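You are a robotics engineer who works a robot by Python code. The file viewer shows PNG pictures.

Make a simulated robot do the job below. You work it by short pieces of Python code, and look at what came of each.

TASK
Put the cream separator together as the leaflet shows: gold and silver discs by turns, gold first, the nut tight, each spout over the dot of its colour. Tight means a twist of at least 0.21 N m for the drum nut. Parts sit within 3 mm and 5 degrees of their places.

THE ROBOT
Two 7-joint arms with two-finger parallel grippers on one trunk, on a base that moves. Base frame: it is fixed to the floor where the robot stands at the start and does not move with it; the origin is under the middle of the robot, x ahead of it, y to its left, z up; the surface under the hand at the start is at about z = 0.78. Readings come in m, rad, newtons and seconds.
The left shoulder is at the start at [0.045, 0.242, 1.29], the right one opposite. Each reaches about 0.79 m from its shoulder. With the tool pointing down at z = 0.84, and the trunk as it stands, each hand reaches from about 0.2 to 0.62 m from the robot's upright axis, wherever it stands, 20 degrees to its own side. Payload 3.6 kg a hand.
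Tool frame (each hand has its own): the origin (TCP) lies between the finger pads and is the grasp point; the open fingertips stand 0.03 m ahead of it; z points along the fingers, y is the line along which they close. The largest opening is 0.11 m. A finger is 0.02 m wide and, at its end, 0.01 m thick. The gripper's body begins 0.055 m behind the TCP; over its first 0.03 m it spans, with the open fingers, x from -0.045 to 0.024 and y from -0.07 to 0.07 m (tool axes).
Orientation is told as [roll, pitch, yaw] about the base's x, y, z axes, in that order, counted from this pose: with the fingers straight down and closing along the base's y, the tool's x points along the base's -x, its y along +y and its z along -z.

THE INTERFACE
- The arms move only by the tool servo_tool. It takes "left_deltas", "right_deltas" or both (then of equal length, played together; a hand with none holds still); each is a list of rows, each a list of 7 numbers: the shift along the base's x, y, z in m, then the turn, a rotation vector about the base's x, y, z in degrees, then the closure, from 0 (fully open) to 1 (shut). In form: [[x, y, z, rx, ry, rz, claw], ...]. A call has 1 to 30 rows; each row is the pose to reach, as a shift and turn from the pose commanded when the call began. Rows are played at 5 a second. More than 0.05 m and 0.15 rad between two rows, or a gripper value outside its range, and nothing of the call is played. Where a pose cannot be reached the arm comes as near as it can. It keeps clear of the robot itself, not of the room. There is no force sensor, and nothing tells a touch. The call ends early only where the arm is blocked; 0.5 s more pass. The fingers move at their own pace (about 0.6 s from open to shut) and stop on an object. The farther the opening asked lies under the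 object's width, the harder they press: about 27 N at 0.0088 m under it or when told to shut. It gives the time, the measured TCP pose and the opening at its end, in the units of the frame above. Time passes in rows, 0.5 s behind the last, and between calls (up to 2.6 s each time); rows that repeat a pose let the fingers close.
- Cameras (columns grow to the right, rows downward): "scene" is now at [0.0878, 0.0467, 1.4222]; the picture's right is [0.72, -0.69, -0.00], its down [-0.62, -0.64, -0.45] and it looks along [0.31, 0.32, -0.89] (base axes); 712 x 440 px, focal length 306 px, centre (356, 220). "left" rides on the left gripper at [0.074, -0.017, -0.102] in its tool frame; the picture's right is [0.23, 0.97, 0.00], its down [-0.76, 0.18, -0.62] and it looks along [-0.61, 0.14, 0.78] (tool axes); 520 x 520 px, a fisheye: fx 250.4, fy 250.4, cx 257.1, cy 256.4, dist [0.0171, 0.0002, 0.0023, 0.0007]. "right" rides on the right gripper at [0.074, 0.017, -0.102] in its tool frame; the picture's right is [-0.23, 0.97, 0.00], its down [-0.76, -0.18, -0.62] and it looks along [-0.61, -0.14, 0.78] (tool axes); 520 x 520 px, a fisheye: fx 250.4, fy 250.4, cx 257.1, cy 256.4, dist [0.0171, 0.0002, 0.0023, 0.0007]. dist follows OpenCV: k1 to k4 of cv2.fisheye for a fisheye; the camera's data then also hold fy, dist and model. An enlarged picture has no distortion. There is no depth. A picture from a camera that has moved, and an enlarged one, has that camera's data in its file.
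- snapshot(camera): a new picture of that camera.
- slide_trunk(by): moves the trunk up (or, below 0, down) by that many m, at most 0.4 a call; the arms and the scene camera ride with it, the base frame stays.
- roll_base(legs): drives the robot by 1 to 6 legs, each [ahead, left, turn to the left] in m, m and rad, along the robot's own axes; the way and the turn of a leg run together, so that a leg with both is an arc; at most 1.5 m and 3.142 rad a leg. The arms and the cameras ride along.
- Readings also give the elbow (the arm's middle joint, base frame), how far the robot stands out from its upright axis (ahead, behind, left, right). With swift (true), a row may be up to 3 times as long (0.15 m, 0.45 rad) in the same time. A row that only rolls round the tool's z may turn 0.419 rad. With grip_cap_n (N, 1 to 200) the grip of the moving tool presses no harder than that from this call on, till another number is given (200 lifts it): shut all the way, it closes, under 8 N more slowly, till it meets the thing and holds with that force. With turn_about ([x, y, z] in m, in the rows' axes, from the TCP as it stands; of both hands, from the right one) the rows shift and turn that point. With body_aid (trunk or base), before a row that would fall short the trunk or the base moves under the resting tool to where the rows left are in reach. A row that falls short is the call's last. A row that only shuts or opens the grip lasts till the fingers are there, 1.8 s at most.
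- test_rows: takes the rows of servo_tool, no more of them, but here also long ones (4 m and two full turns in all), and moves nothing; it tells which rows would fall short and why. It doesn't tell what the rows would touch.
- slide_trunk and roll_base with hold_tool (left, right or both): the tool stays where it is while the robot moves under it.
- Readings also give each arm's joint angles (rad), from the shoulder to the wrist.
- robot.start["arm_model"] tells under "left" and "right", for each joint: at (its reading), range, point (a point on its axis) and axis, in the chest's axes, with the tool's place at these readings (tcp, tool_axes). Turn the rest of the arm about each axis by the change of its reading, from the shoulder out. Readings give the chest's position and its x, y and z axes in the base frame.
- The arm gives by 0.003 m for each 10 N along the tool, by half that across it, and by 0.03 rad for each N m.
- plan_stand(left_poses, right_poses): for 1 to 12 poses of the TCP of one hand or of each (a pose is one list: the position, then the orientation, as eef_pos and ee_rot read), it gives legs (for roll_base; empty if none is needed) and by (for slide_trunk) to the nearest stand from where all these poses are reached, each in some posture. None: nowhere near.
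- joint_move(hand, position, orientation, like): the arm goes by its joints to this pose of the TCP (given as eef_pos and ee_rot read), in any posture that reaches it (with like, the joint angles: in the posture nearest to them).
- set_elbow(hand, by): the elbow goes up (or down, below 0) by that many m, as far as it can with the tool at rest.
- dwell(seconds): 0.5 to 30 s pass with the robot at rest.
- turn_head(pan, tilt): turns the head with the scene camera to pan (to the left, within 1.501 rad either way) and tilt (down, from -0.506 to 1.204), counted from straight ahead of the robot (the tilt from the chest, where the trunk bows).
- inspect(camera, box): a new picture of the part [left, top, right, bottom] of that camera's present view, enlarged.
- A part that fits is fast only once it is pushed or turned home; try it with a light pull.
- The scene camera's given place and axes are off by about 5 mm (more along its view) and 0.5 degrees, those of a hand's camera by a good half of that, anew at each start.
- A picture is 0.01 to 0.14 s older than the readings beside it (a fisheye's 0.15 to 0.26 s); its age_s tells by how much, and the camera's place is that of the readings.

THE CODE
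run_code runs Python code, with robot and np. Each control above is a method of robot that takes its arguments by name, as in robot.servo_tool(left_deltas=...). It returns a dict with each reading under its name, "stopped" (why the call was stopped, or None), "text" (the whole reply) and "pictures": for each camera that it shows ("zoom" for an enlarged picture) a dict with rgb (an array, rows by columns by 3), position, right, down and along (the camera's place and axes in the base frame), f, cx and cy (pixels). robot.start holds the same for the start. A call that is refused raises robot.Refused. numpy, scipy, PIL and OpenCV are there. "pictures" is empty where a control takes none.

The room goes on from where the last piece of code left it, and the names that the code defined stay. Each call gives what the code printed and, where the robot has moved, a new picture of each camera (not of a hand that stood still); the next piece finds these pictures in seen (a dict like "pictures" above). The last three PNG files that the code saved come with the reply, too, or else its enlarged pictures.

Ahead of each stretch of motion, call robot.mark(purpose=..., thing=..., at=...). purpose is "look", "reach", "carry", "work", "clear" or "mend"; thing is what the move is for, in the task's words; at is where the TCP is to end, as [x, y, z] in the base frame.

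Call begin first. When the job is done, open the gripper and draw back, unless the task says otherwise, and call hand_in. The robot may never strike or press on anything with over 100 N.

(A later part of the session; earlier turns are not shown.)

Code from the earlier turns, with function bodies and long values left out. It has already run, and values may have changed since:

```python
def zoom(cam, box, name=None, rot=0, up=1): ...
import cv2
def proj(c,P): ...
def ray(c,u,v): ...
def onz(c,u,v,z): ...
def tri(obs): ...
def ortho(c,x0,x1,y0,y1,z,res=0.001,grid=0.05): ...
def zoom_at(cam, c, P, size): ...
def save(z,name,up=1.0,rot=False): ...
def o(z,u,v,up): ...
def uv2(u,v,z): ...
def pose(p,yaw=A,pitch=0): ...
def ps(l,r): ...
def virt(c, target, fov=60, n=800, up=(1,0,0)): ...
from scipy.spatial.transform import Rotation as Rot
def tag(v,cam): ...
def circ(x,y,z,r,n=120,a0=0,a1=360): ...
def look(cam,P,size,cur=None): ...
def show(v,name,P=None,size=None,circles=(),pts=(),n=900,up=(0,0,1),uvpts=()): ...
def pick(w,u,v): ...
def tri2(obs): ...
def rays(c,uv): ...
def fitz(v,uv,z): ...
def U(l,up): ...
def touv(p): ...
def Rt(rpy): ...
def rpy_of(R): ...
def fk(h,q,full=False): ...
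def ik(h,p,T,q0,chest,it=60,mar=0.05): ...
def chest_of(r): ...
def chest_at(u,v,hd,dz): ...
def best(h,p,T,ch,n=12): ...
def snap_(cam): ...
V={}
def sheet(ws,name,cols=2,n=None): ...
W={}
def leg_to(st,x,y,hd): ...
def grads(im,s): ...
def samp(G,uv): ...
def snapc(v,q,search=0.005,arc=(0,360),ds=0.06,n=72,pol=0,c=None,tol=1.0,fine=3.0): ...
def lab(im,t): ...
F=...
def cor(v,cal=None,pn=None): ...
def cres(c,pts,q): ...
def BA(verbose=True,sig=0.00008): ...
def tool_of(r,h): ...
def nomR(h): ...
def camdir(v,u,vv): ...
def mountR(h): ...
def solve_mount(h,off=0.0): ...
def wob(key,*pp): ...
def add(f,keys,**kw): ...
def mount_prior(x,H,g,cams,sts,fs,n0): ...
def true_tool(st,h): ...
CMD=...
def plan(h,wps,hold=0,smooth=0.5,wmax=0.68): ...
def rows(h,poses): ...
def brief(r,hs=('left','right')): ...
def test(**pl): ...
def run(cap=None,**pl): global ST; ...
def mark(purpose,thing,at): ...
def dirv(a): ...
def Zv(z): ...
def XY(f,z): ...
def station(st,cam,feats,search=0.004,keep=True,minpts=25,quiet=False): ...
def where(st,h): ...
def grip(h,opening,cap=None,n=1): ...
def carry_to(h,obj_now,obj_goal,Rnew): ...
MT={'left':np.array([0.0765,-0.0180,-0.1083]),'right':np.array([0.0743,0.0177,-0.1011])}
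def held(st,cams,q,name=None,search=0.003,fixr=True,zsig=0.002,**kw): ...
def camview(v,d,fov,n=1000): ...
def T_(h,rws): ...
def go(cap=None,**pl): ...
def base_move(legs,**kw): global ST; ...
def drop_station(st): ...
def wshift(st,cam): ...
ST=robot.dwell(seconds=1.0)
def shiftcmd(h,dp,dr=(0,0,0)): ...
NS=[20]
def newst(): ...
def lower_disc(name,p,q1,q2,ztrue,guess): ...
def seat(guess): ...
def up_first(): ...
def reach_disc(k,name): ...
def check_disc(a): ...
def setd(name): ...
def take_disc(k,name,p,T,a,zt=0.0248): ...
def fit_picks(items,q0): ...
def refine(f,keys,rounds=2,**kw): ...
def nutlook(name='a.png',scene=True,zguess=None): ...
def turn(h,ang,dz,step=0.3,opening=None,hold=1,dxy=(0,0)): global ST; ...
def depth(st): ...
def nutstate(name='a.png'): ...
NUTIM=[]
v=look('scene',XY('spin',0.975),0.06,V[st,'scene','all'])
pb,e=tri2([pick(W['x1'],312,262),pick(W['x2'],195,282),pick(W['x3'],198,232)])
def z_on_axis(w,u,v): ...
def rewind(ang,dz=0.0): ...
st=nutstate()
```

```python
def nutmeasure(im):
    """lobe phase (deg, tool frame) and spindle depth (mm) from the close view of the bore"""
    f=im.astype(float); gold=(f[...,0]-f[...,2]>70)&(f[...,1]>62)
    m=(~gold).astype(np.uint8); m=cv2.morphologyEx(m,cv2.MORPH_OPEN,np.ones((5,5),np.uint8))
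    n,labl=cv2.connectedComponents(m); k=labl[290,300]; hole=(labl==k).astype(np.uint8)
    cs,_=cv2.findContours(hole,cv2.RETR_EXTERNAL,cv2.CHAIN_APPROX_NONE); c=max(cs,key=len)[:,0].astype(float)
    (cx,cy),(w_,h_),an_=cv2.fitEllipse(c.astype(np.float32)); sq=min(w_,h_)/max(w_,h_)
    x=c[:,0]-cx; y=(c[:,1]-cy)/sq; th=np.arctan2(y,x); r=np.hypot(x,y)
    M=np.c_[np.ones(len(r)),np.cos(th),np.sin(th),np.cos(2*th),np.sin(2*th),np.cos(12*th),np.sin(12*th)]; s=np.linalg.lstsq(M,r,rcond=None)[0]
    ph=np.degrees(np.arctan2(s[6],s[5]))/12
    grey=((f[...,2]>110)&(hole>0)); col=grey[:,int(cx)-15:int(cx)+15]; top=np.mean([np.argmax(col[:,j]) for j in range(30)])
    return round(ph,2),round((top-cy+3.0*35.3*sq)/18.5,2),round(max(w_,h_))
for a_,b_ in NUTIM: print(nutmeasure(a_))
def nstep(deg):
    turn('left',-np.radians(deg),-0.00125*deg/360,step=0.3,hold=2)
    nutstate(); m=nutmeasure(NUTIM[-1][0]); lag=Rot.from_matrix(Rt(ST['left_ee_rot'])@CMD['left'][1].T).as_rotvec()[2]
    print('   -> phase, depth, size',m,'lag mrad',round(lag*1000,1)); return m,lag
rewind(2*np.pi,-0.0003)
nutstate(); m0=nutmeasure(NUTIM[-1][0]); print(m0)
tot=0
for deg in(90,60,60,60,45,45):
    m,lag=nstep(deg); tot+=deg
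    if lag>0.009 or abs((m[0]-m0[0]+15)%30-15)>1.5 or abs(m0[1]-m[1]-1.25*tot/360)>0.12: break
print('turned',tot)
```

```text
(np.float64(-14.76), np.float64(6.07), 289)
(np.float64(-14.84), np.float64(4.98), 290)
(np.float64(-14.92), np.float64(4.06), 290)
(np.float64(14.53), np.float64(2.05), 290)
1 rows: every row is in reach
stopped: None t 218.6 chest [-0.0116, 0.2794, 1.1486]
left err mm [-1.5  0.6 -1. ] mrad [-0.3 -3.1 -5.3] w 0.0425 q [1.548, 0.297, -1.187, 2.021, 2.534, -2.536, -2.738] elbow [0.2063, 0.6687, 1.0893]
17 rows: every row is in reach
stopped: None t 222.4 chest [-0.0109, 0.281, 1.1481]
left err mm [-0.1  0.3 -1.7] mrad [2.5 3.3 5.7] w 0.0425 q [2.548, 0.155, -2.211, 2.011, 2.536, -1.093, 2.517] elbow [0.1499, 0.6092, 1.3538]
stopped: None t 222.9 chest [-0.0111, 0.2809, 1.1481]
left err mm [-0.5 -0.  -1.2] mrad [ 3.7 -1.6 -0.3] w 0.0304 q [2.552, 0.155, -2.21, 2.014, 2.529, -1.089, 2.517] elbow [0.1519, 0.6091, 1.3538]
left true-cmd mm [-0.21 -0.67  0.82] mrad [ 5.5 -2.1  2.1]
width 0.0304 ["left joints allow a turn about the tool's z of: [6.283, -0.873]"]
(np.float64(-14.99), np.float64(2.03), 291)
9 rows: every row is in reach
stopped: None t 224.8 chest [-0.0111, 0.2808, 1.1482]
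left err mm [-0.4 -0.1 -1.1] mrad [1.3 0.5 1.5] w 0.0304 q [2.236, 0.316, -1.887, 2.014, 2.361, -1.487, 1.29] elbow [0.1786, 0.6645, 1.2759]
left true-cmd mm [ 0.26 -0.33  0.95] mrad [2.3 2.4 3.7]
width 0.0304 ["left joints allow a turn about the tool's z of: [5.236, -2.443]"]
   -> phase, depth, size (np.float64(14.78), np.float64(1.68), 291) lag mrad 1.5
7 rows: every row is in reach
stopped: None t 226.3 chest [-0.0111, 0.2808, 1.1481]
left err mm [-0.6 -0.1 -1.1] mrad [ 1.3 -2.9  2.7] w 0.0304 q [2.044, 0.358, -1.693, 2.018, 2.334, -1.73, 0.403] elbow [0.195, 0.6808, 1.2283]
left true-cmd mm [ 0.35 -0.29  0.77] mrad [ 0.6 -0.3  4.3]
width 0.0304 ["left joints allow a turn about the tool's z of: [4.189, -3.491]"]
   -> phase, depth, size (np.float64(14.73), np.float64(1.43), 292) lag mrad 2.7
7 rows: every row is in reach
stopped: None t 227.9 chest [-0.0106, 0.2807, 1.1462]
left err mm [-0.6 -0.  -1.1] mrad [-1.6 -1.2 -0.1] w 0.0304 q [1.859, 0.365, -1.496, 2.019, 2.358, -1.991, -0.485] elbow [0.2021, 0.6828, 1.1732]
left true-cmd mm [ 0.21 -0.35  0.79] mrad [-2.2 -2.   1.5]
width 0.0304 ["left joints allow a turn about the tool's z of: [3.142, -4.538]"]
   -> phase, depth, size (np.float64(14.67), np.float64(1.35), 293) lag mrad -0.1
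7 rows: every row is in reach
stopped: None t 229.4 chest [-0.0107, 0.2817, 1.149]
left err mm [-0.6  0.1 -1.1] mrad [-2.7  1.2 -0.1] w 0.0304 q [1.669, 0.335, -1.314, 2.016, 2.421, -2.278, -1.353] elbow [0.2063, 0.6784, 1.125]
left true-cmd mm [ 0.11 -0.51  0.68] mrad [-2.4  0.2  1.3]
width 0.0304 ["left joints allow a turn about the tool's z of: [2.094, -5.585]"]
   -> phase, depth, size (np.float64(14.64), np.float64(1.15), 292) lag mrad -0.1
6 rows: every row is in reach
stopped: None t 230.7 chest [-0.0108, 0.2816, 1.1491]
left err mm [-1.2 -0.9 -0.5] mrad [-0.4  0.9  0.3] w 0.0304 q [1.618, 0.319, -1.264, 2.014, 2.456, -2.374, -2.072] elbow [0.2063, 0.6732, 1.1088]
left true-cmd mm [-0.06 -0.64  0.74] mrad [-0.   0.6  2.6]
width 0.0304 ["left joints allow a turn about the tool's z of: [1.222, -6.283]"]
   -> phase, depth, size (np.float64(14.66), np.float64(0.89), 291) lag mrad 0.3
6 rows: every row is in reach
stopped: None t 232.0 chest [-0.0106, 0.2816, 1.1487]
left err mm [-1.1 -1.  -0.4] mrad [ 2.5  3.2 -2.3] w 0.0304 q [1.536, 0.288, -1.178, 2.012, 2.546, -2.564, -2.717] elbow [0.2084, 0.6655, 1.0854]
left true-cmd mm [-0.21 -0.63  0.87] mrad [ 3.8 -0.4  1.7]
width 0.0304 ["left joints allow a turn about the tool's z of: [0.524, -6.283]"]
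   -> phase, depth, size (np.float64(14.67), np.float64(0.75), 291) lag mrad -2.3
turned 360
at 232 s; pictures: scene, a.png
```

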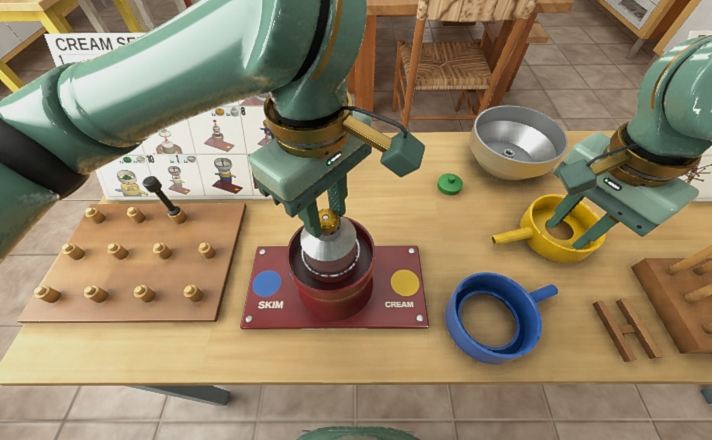

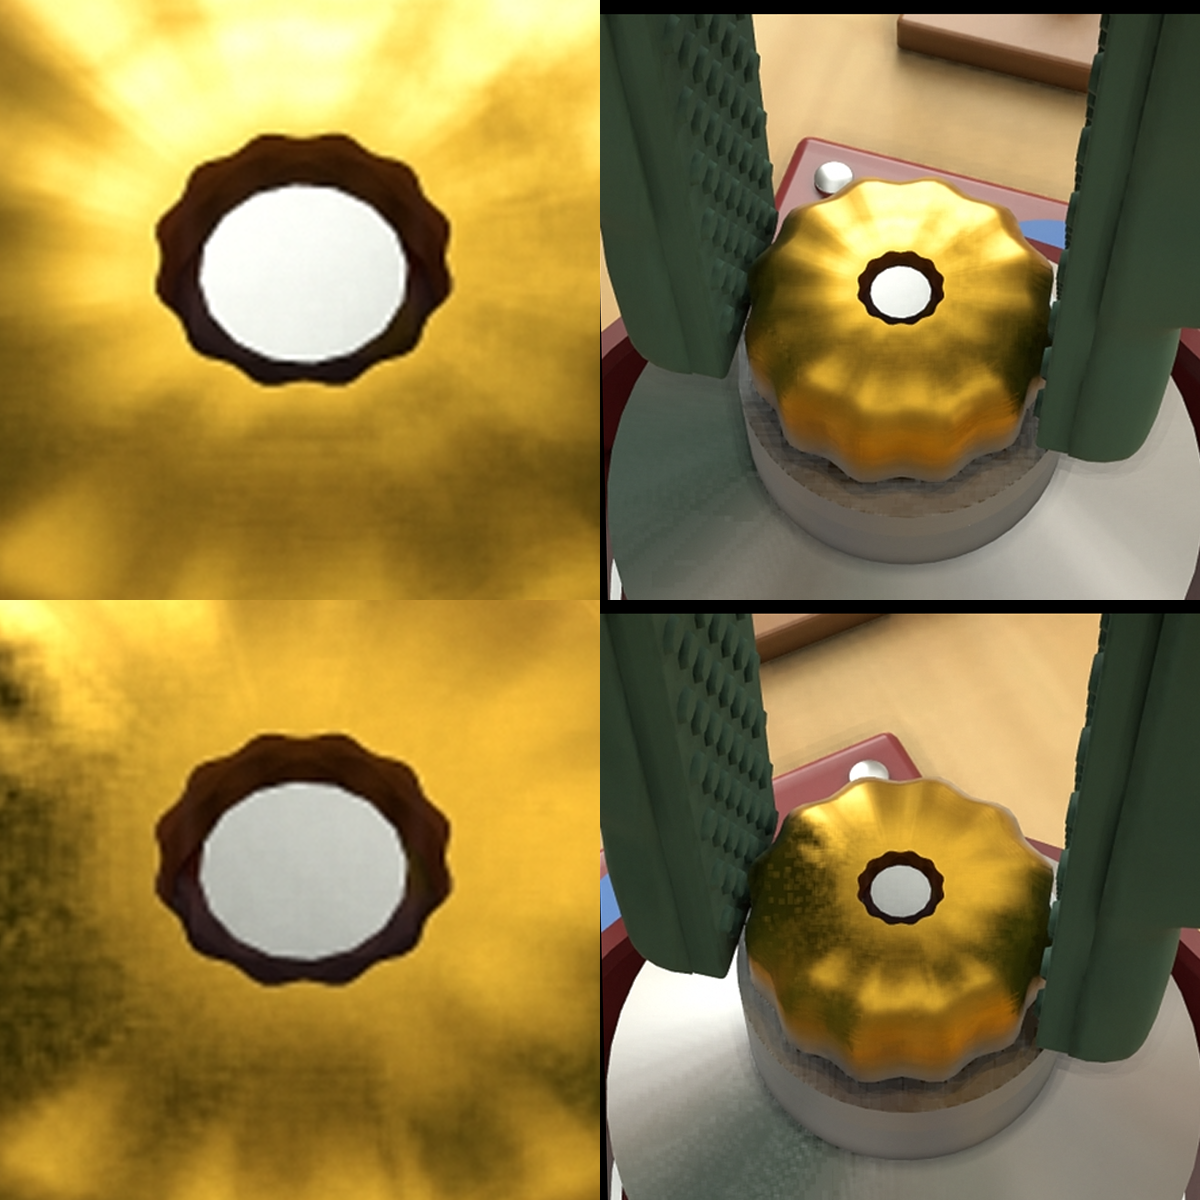

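```python
rewind(2*np.pi,0.0)
nutstate(); m0=nutmeasure(NUTIM[-1][0]); print(m0)
tot=0
for deg in(50,50,50,50,50,50,50):
    m,lag=nstep(deg); tot+=deg
    if lag>0.009 or abs((m[0]-m0[0]+15)%30-15)>1.2 or abs(m0[1]-m[1]-1.25*tot/360)>0.2: break
print('turned',tot)
```

```text
1 rows: every row is in reach
stopped: None t 232.6 chest [-0.0108, 0.2816, 1.1486]
left err mm [-0.8  0.4 -0. ] mrad [ 3.1  1.9 -3.3] w 0.0425 q [1.534, 0.288, -1.178, 2.014, 2.546, -2.564, -2.717] elbow [0.2084, 0.6655, 1.0854]
17 rows: every row is in reach
stopped: None t 236.5 chest [-0.0113, 0.2815, 1.1477]
left err mm [-0.4  0.2 -0.1] mrad [3.6 0.6 8.7] w 0.0425 q [2.538, 0.166, -2.199, 2.019, 2.513, -1.1, 2.545] elbow [0.1502, 0.6091, 1.3516]
stopped: None t 237.0 chest [-0.0111, 0.2815, 1.1477]
left err mm [ 0.7 -0.6 -0.7] mrad [ 3.1 -0.3  0.7] w 0.0304 q [2.536, 0.164, -2.197, 2.014, 2.515, -1.103, 2.539] elbow [0.1529, 0.6122, 1.3513]
left true-cmd mm [ 0.3  -0.02  0.75] mrad [3.3 2.2 0.2]
width 0.0304 ["left joints allow a turn about the tool's z of: [6.283, -0.873]"]
(np.float64(14.69), np.float64(0.71), 291)
6 rows: every row is in reach
stopped: None t 238.3 chest [-0.0112, 0.2815, 1.1478]
left err mm [ 1.  -1.  -0.7] mrad [ 2.7 -2.3  1.4] w 0.0304 q [2.358, 0.267, -2.016, 2.014, 2.398, -1.328, 1.873] elbow [0.1739, 0.6471, 1.3088]
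left true-cmd mm [ 0.6  -0.35  0.82] mrad [4.4 0.3 6. ]
width 0.0304 ["left joints allow a turn about the tool's z of: [5.934, -1.745]"]
   -> phase, depth, size (np.float64(14.5), np.float64(0.62), 292) lag mrad 1.4
6 rows: every row is in reach
stopped: None t 239.6 chest [-0.0107, 0.2812, 1.1465]
left err mm [ 0.7 -0.1 -0.3] mrad [ 0.3 -5.   2. ] w 0.0304 q [2.19, 0.33, -1.845, 2.019, 2.342, -1.538, 1.155] elbow [0.1832, 0.6685, 1.2653]
left true-cmd mm [ 0.84 -0.47  0.95] mrad [1.  1.1 8.1]
width 0.0304 ["left joints allow a turn about the tool's z of: [5.061, -2.618]"]
   -> phase, depth, size (np.float64(14.48), np.float64(0.38), 292) lag mrad 2.0
6 rows: every row is in reach
stopped: None t 240.9 chest [-0.0112, 0.2812, 1.1466]
left err mm [ 0.3 -0.3 -0.2] mrad [-0.9 -1.1 -0.3] w 0.0304 q [2.032, 0.36, -1.682, 2.019, 2.328, -1.74, 0.408] elbow [0.1925, 0.6816, 1.2207]
left true-cmd mm [ 0.33 -0.86  0.74] mrad [ 0.1 -1.9  5.1]
width 0.0304 ["left joints allow a turn about the tool's z of: [4.189, -3.491]"]
   -> phase, depth, size (np.float64(14.42), np.float64(0.23), 293) lag mrad -0.3
6 rows: every row is in reach
stopped: None t 242.4 chest [-0.011, 0.2806, 1.148]
left err mm [ 0.2  0.3 -0.6] mrad [-6.4 -0.8 -4.6] w 0.0304 q [1.862, 0.368, -1.515, 2.019, 2.344, -1.962, -0.337] elbow [0.1987, 0.685, 1.1804]
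left true-cmd mm [-0.08 -0.64  0.88] mrad [-4.2  0.2 -0.2]
width 0.0304 ["left joints allow a turn about the tool's z of: [3.316, -4.363]"]
   -> phase, depth, size (np.float64(14.36), np.float64(0.1), 294) lag mrad -4.6
6 rows: every row is in reach
stopped: None t 243.7 chest [-0.0114, 0.2804, 1.15]
left err mm [ 0.1  0.7 -0.5] mrad [-1.9  1.1  5.8] w 0.0304 q [1.712, 0.347, -1.367, 2.018, 2.389, -2.192, -1.056] elbow [0.2074, 0.6773, 1.139]
left true-cmd mm [-0.13 -0.49  0.77] mrad [-1.3  0.2 12.5]
width 0.0304 ["left joints allow a turn about the tool's z of: [2.443, -5.236]"]
   -> phase, depth, size (np.float64(13.71), np.float64(-9.78), 295) lag mrad 5.8
turned 250
at 244 s; pictures: scene, left, a.png
```

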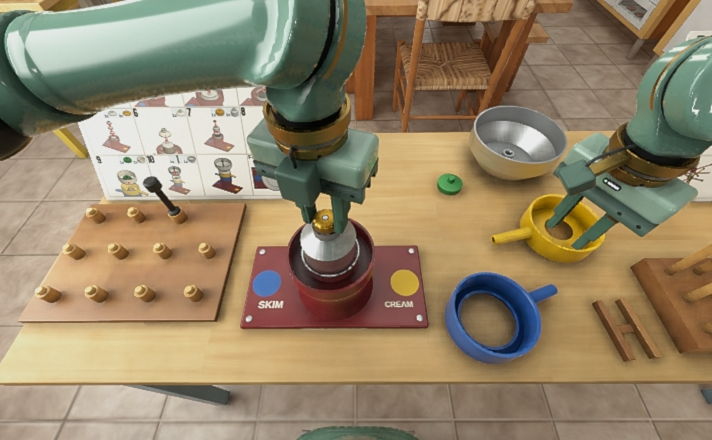

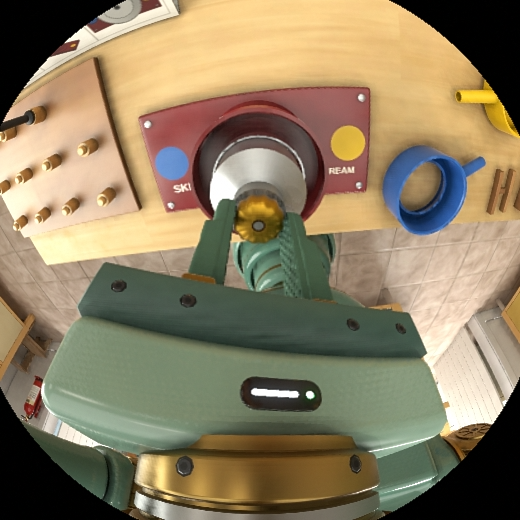

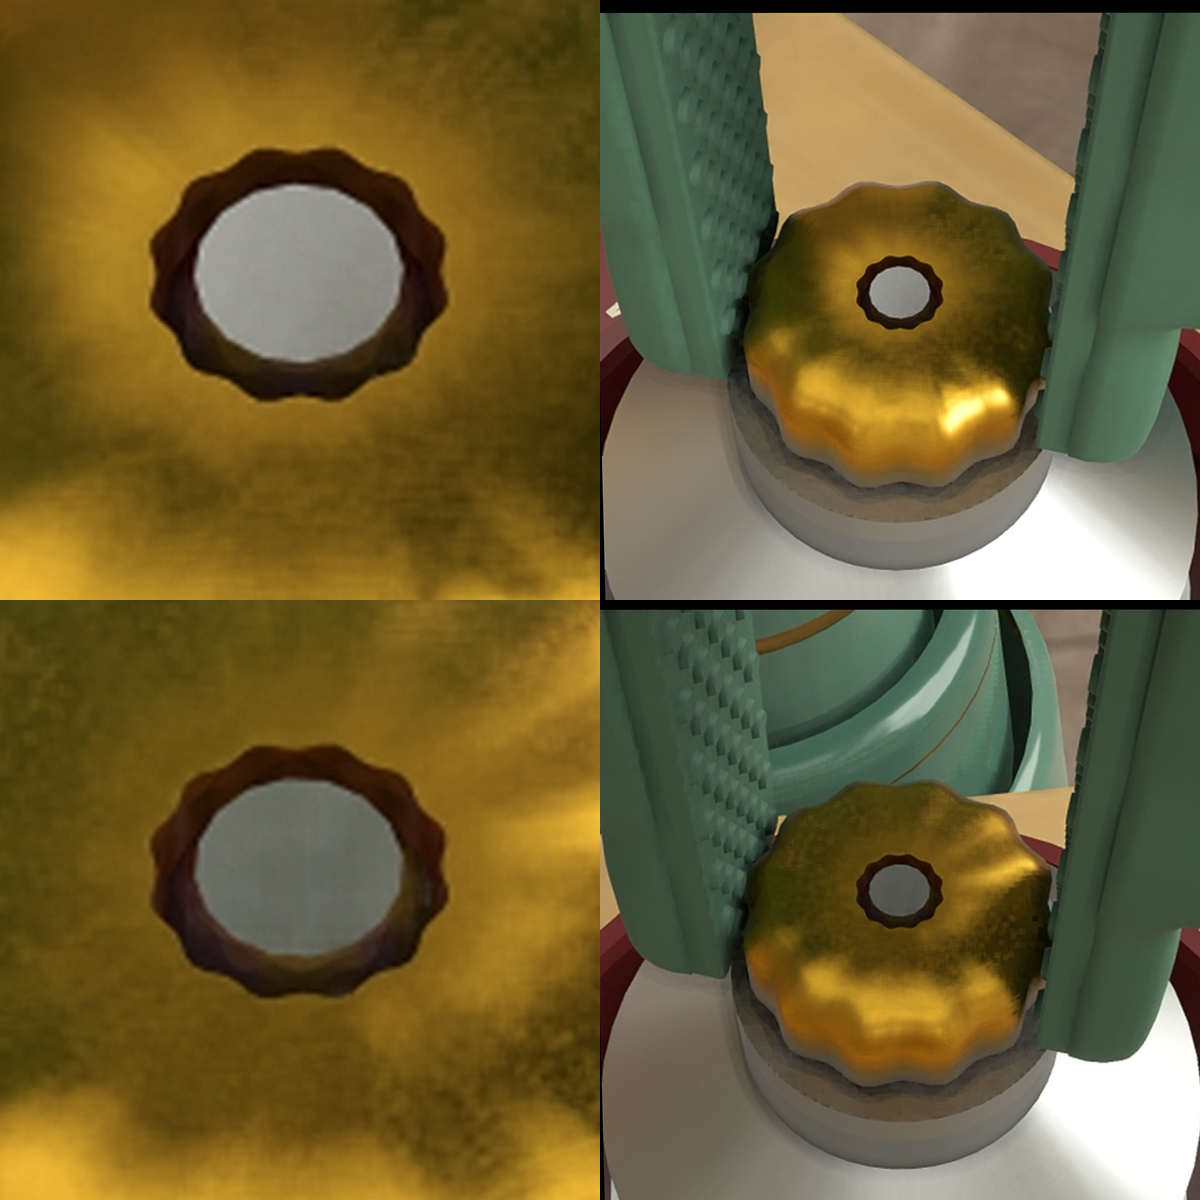

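```python
m,lag=nstep(15)
```

```text
4 rows: every row is in reach
stopped: None t 244.6 chest [-0.0114, 0.2803, 1.1499]
left err mm [ 0.4  0.8 -0.6] mrad [-2.5  1.9  6.6] w 0.0304 q [1.672, 0.34, -1.325, 2.016, 2.409, -2.258, -1.278] elbow [0.2085, 0.6781, 1.1262]
left true-cmd mm [-0.1  -0.43  0.82] mrad [-2.9 -0.4  6.3]
width 0.0304 ["left joints allow a turn about the tool's z of: [2.094, -5.411]"]
   -> phase, depth, size (np.float64(12.7), np.float64(-0.0), 294) lag mrad 6.6
at 245 s; pictures: scene, left, a.png
```

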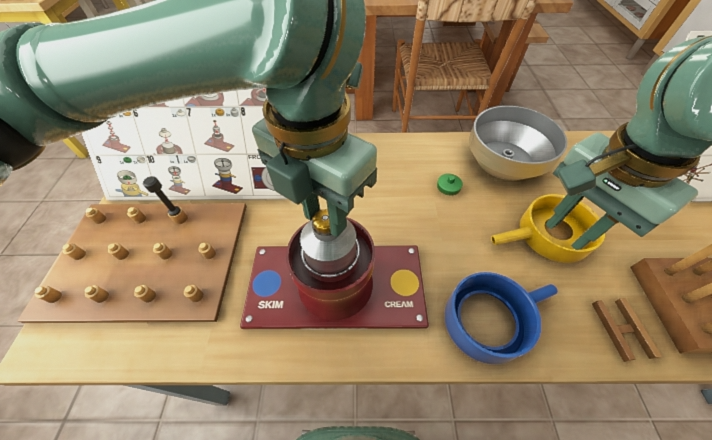

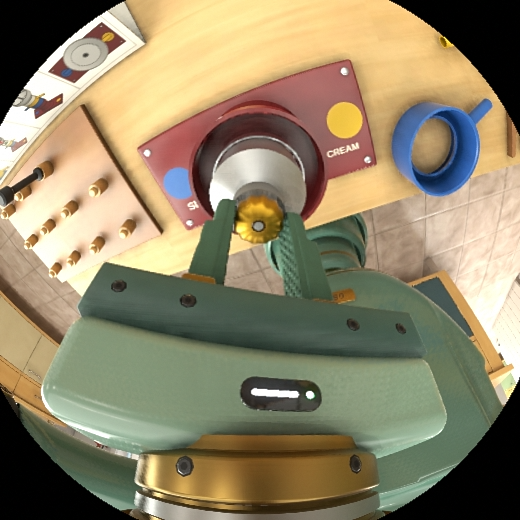

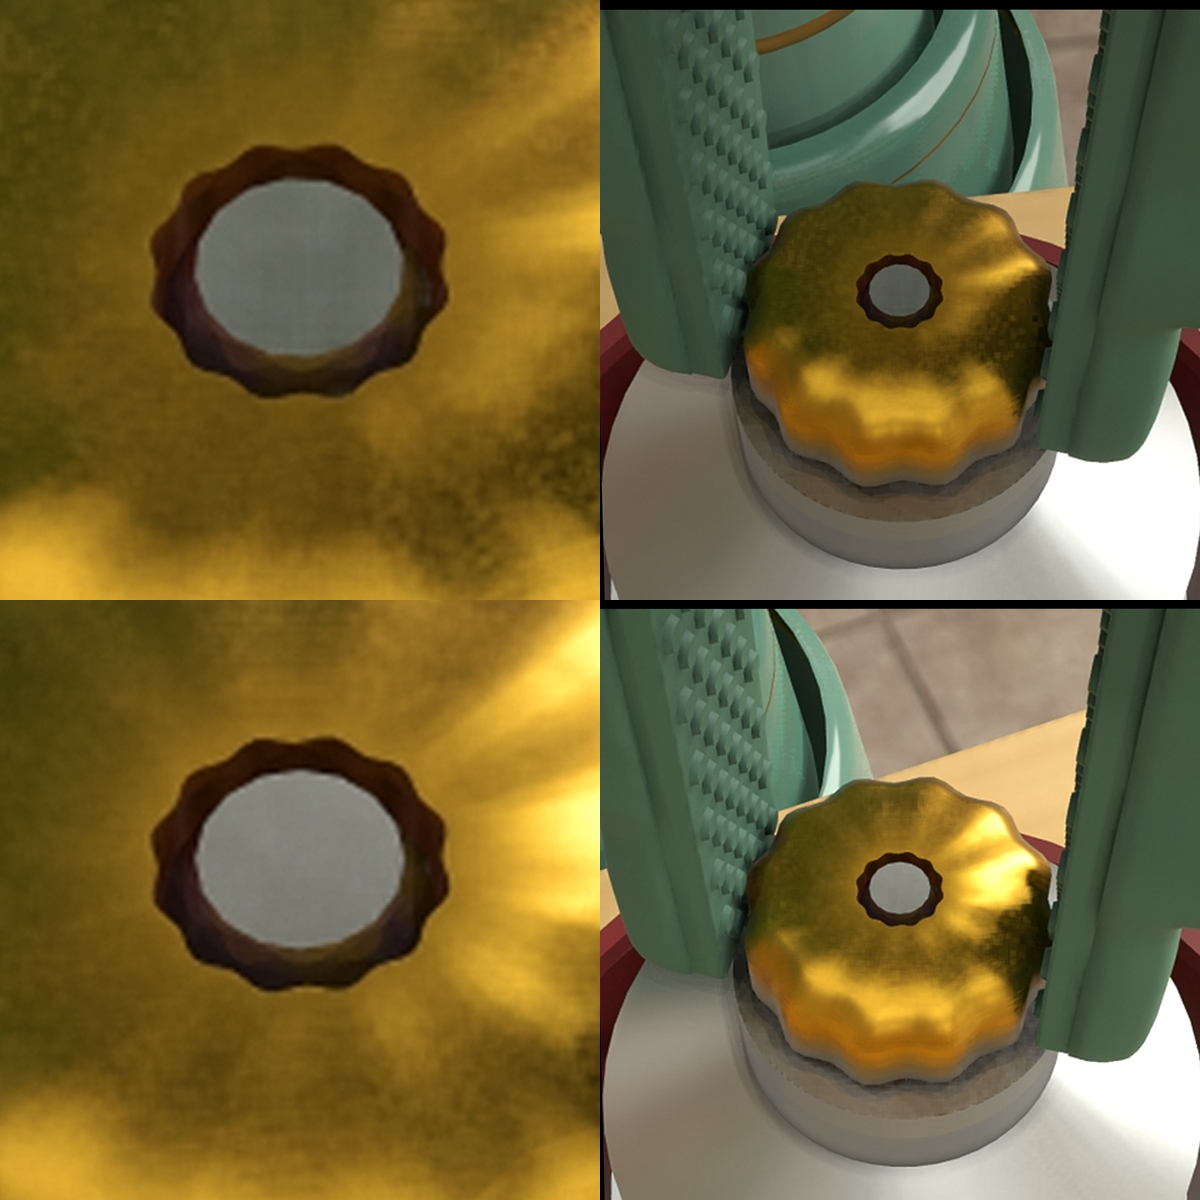

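```python
m,lag=nstep(20)
```

```text
5 rows: every row is in reach
stopped: None t 245.7 chest [-0.0114, 0.2804, 1.1495]
left err mm [0.7 1.4 0.5] mrad [-4.4  0.9 12.7] w 0.0305 q [1.607, 0.323, -1.258, 2.018, 2.45, -2.375, -1.539] elbow [0.2047, 0.6733, 1.1073]
left true-cmd mm [-0.14 -0.31  0.64] mrad [-4.8 -1.7 15.9]
width 0.0305 ["left joints allow a turn about the tool's z of: [1.745, -5.76]"]
   -> phase, depth, size (np.float64(10.88), np.float64(-0.15), 292) lag mrad 12.7
at 246 s; pictures: scene, left, a.png
```

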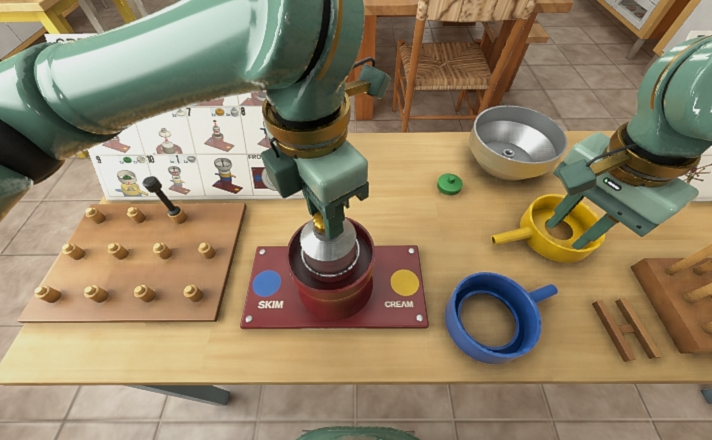

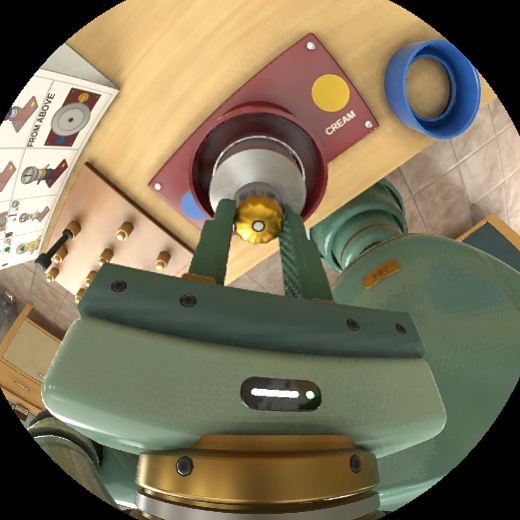

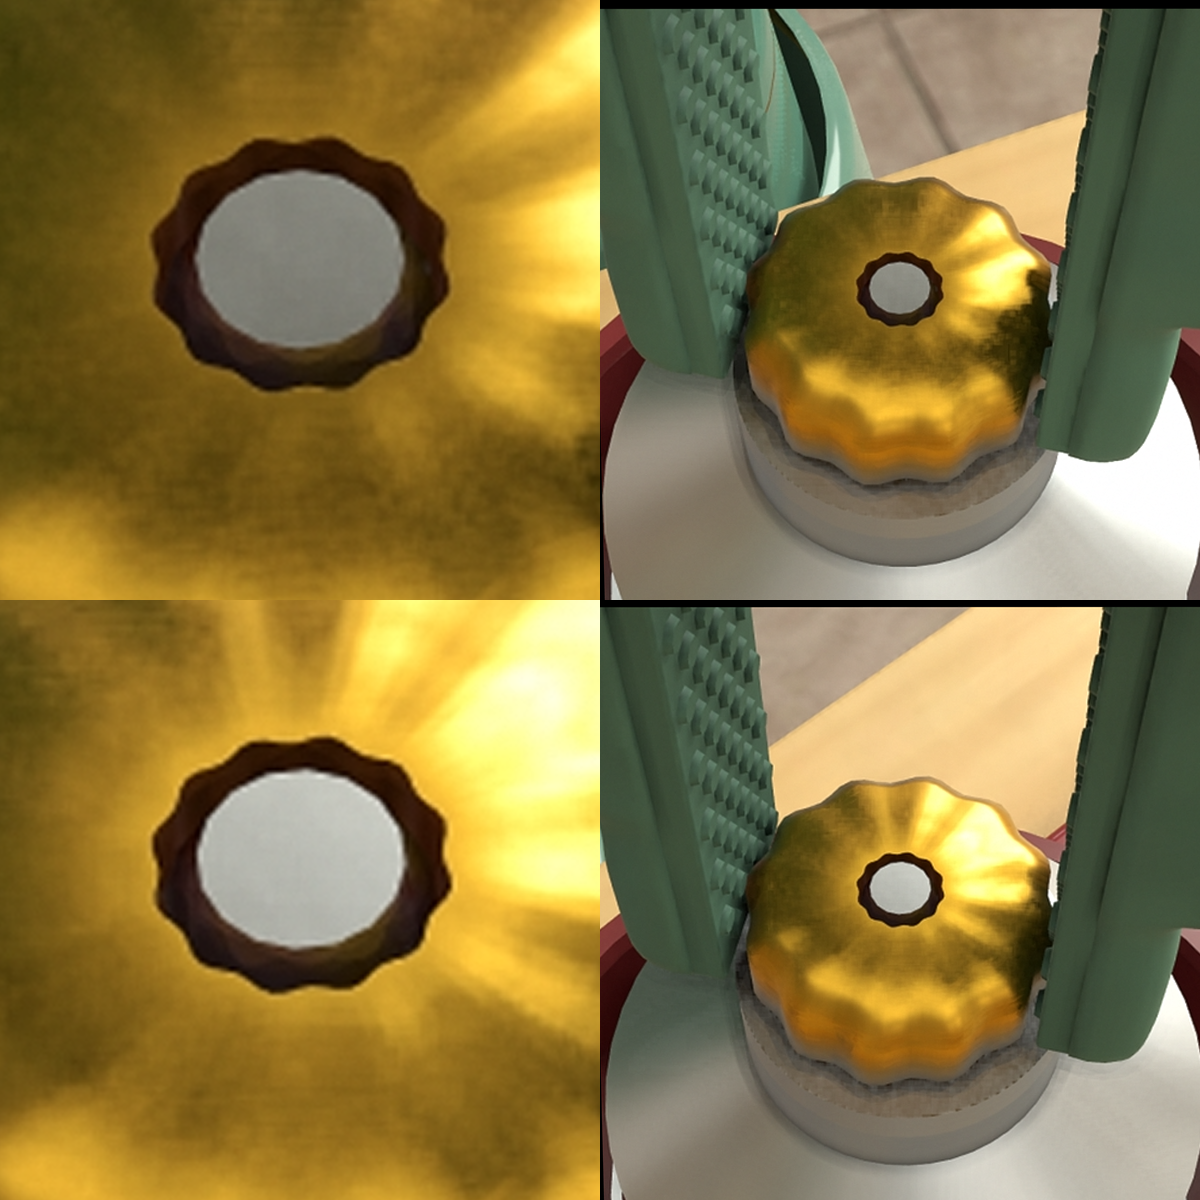

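```python
m,lag=nstep(10)
pA,TA=true_tool(str(NS[0]),'left'); qA=ST['left_joint angles']
mark('clear','drum nut',CMD['left'][0]+Zv(0.05))
go(left=[[CMD['left'][0],CMD['left'][1],0.044]]*3)
nutstate(); print(nutmeasure(NUTIM[-1][0]))
pB,TB=true_tool(str(NS[0]),'left'); print('spring-back mrad',Rot.from_matrix(TB@TA.T).as_rotvec()*1000, np.array(ST['left_joint angles'])-qA)
```

```text
4 rows: every row is in reach
stopped: None t 246.6 chest [-0.0127, 0.2812, 1.1498]
left err mm [0.2 1.8 0.3] mrad [-0.1 -1.4  4.2] w 0.0309 q [1.604, 0.321, -1.258, 2.018, 2.45, -2.384, -1.714] elbow [0.2066, 0.6736, 1.1091]
left true-cmd mm [-0.54  0.09  0.66] mrad [-0.8 -2.6  7.6]
width 0.0309 ["left joints allow a turn about the tool's z of: [1.571, -5.934]"]
   -> phase, depth, size (np.float64(2.16), np.float64(-0.21), 292) lag mrad 4.2
3 rows: every row is in reach
stopped: None t 247.6 chest [-0.0123, 0.2813, 1.1498]
left err mm [ 0.2  1.4 -1.4] mrad [-0.1 -1.4  4.2] w 0.0444 q [1.602, 0.321, -1.258, 2.016, 2.45, -2.384, -1.716] elbow [0.207, 0.6713, 1.1079]
left true-cmd mm [0.36 0.04 0.32] mrad [-0.2  0.5  2.8]
width 0.0444 ["left joints allow a turn about the tool's z of: [1.571, -5.934]"]
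(np.float64(1.87), np.float64(-0.23), 291)
spring-back mrad [ 0.5333  3.0842 -4.8134] [-0.002  0.     0.    -0.002  0.     0.    -0.002]
at 248 s; pictures: scene, left, a.png
```

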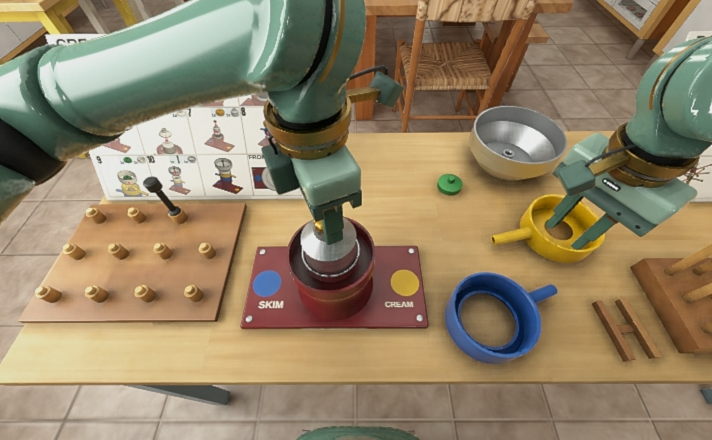

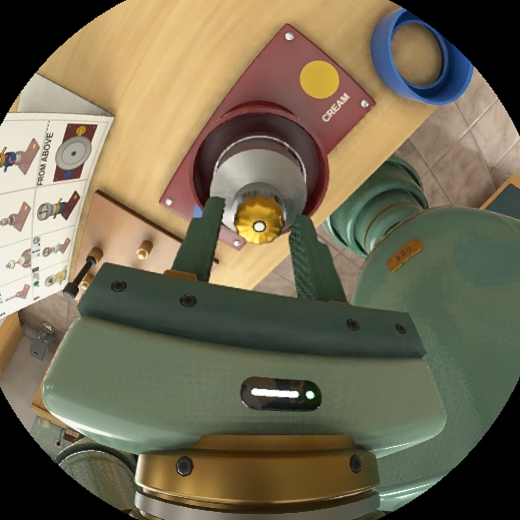

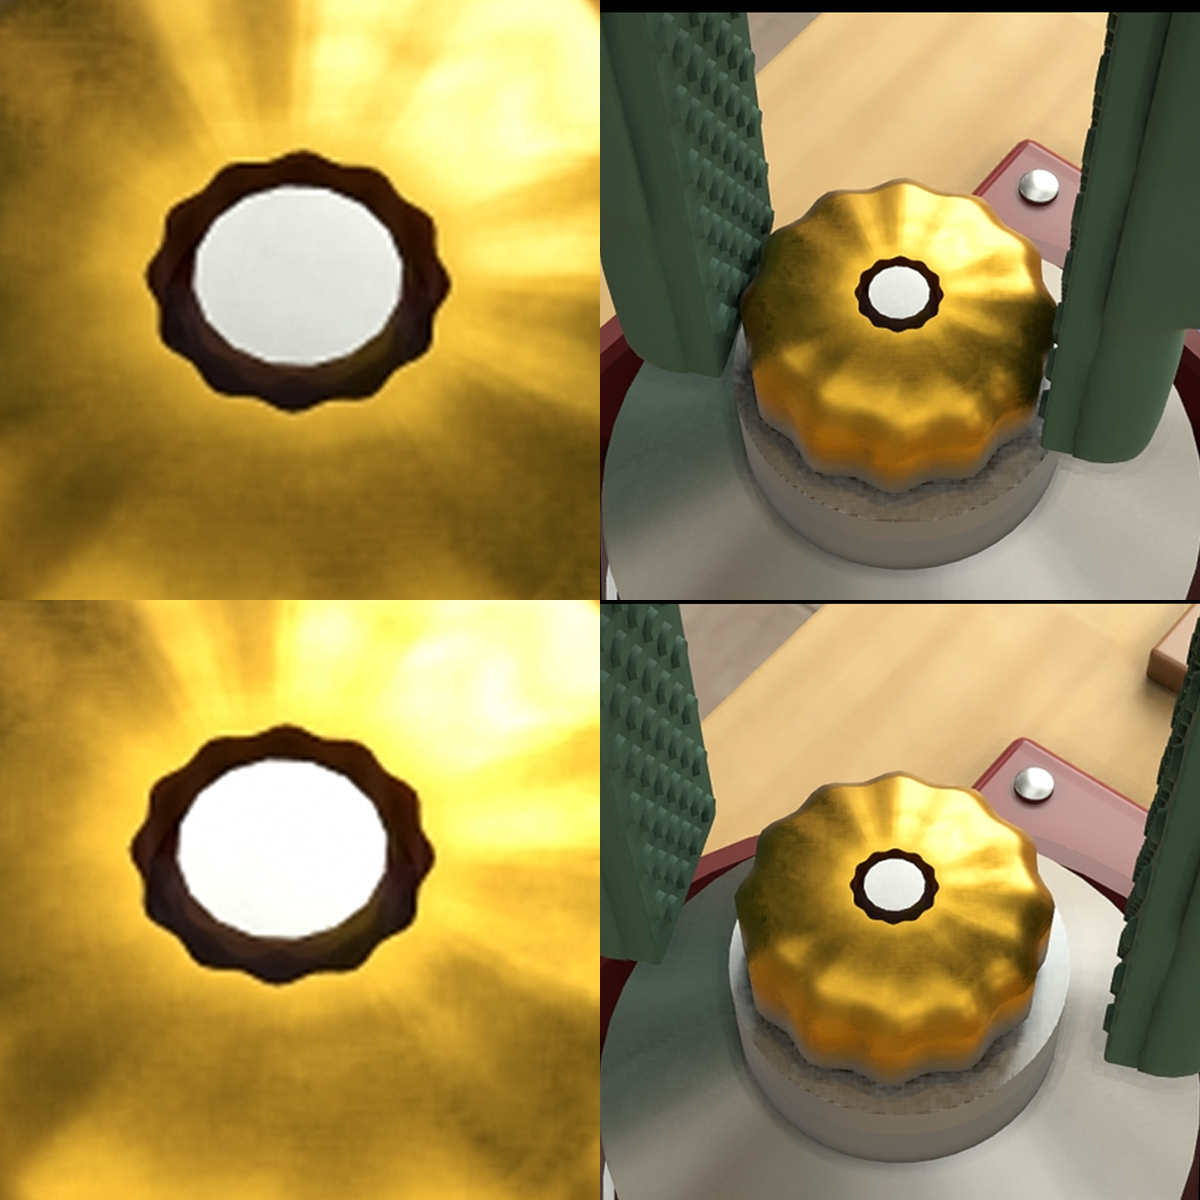

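```python
def nutangle():
    """nut's lobe angle in the room (deg), from the last close view and the hand's true yaw"""
    p,T=true_tool(str(NS[0]),'left'); m=nutmeasure(NUTIM[-1][0]); yaw=np.degrees(rpy_of(T)[2])
    print('   phase',m[0],'depth',m[1],'nut angle',round((yaw-m[0])%30,2),'q7',ST['left_joint angles'][6])
nutangle()
mark('work','drum nut',CMD['left'][0]-Zv(0.002))
turn('left',-np.radians(17),-0.002,step=0.3,hold=0)
grip('left',0.0,cap=200,n=2); nutstate(); nutangle()
for deg in(3,3):
    nstep(deg); nutangle()
```

```text
phase 1.87 depth -0.23 nut angle 9.26 q7 -1.716
2 rows: every row is in reach
stopped: None t 248.5 chest [-0.0098, 0.2806, 1.1481]
left err mm [-2.   0.5 -1.1] mrad [0.9 0.4 0.9] w 0.0444 q [1.613, 0.325, -1.269, 2.021, 2.443, -2.368, -2.023] elbow [0.2079, 0.6747, 1.1074]
stopped: None t 249.2 chest [-0.0099, 0.2806, 1.1481]
left err mm [-1.5  0.5 -1.6] mrad [-1.2  2.7  0.9] w 0.0303 q [1.611, 0.325, -1.269, 2.018, 2.445, -2.368, -2.026] elbow [0.2079, 0.6747, 1.1074]
left true-cmd mm [-0.15  0.53 -0.72] mrad [-0.6  4.8  1. ]
width 0.0303 ["left joints allow a turn about the tool's z of: [1.222, -6.283]"]
   phase 14.62 depth -0.39 nut angle 9.4 q7 -2.026
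4 rows: every row is in reach
stopped: None t 250.1 chest [-0.0098, 0.2804, 1.1481]
left err mm [ 0.1  1.  -1.1] mrad [ 0.8  3.5 15.3] w 0.0303 q [1.606, 0.321, -1.264, 2.016, 2.449, -2.379, -2.058] elbow [0.2071, 0.6758, 1.1083]
left true-cmd mm [ 0.06  0.   -0.48] mrad [ 0.5  5.1 15.4]
width 0.0303 ["left joints allow a turn about the tool's z of: [1.222, -6.283]"]
   -> phase, depth, size (np.float64(12.65), np.float64(-0.35), 297) lag mrad 15.3
   phase 12.65 depth -0.35 nut angle 9.2 q7 -2.058
4 rows: every row is in reach
stopped: None t 251.0 chest [-0.0094, 0.2807, 1.1481]
left err mm [ 0.2  0.9 -1.1] mrad [ 0.6  4.4 17.6] w 0.0303 q [1.6, 0.318, -1.258, 2.016, 2.456, -2.393, -2.096] elbow [0.2087, 0.6744, 1.1063]
left true-cmd mm [-0.03 -0.11 -0.45] mrad [ 2.   4.4 18.5]
width 0.0303 ["left joints allow a turn about the tool's z of: [1.222, -6.283]"]
   -> phase, depth, size (np.float64(11.61), np.float64(-0.32), 297) lag mrad 17.6
   phase 11.61 depth -0.32 nut angle 7.42 q7 -2.096
at 251 s; pictures: scene, left, a.png
```

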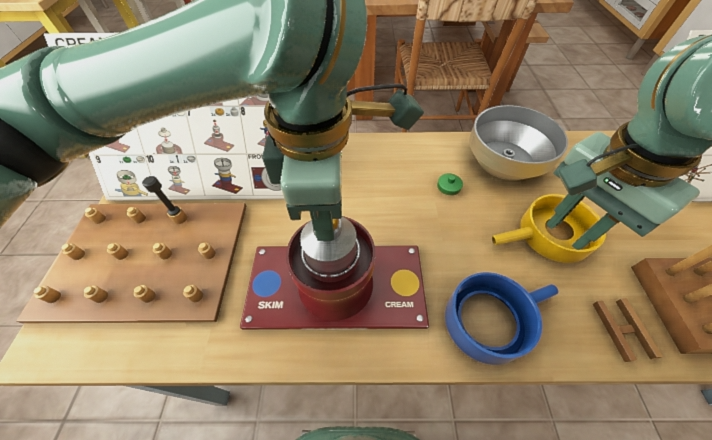

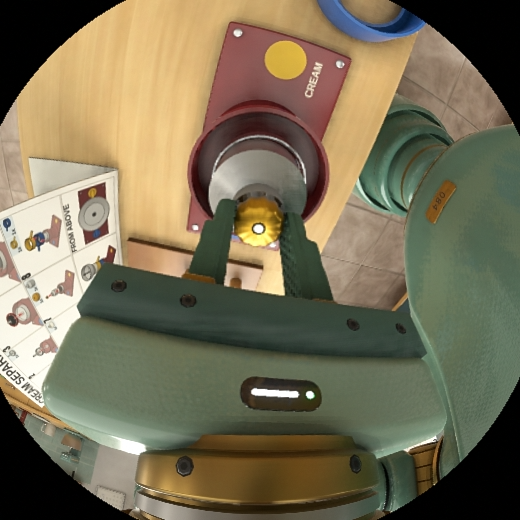

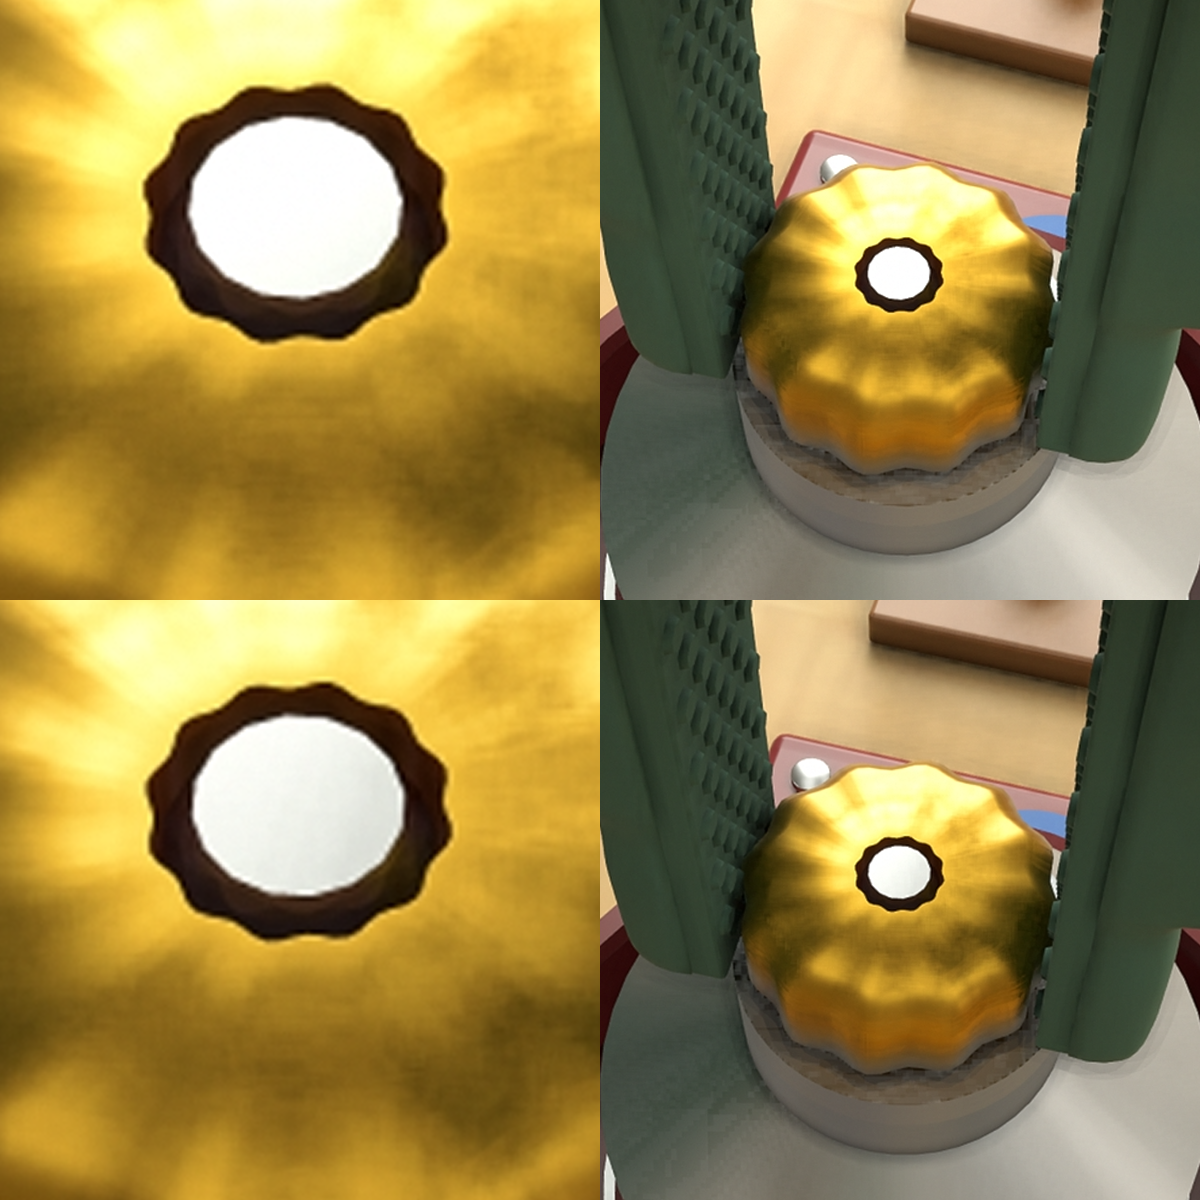

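```python
from PIL import Image
for c in ['scene','left','right']:
    r=robot.snapshot(camera=c)
    p=r['pictures'][c]
    im=Image.fromarray(p['rgb']); im=im.resize((im.width*2,im.height*2),Image.LANCZOS); im.save(f'now_{c}.png')
import os; print(os.getcwd(), sorted(os.listdir('.'))[:200])
```

```text
/workdir/runs/start0 ['.link', '.mark', '.new', '.shown', 'a.png', 'b.png', 'c.png', 'now.json', 'now_left.png', 'now_right.png', 'now_scene.png', 'pics', 'printed.txt']
at 251 s; pictures: now_scene.png, now_left.png, now_right.png
```

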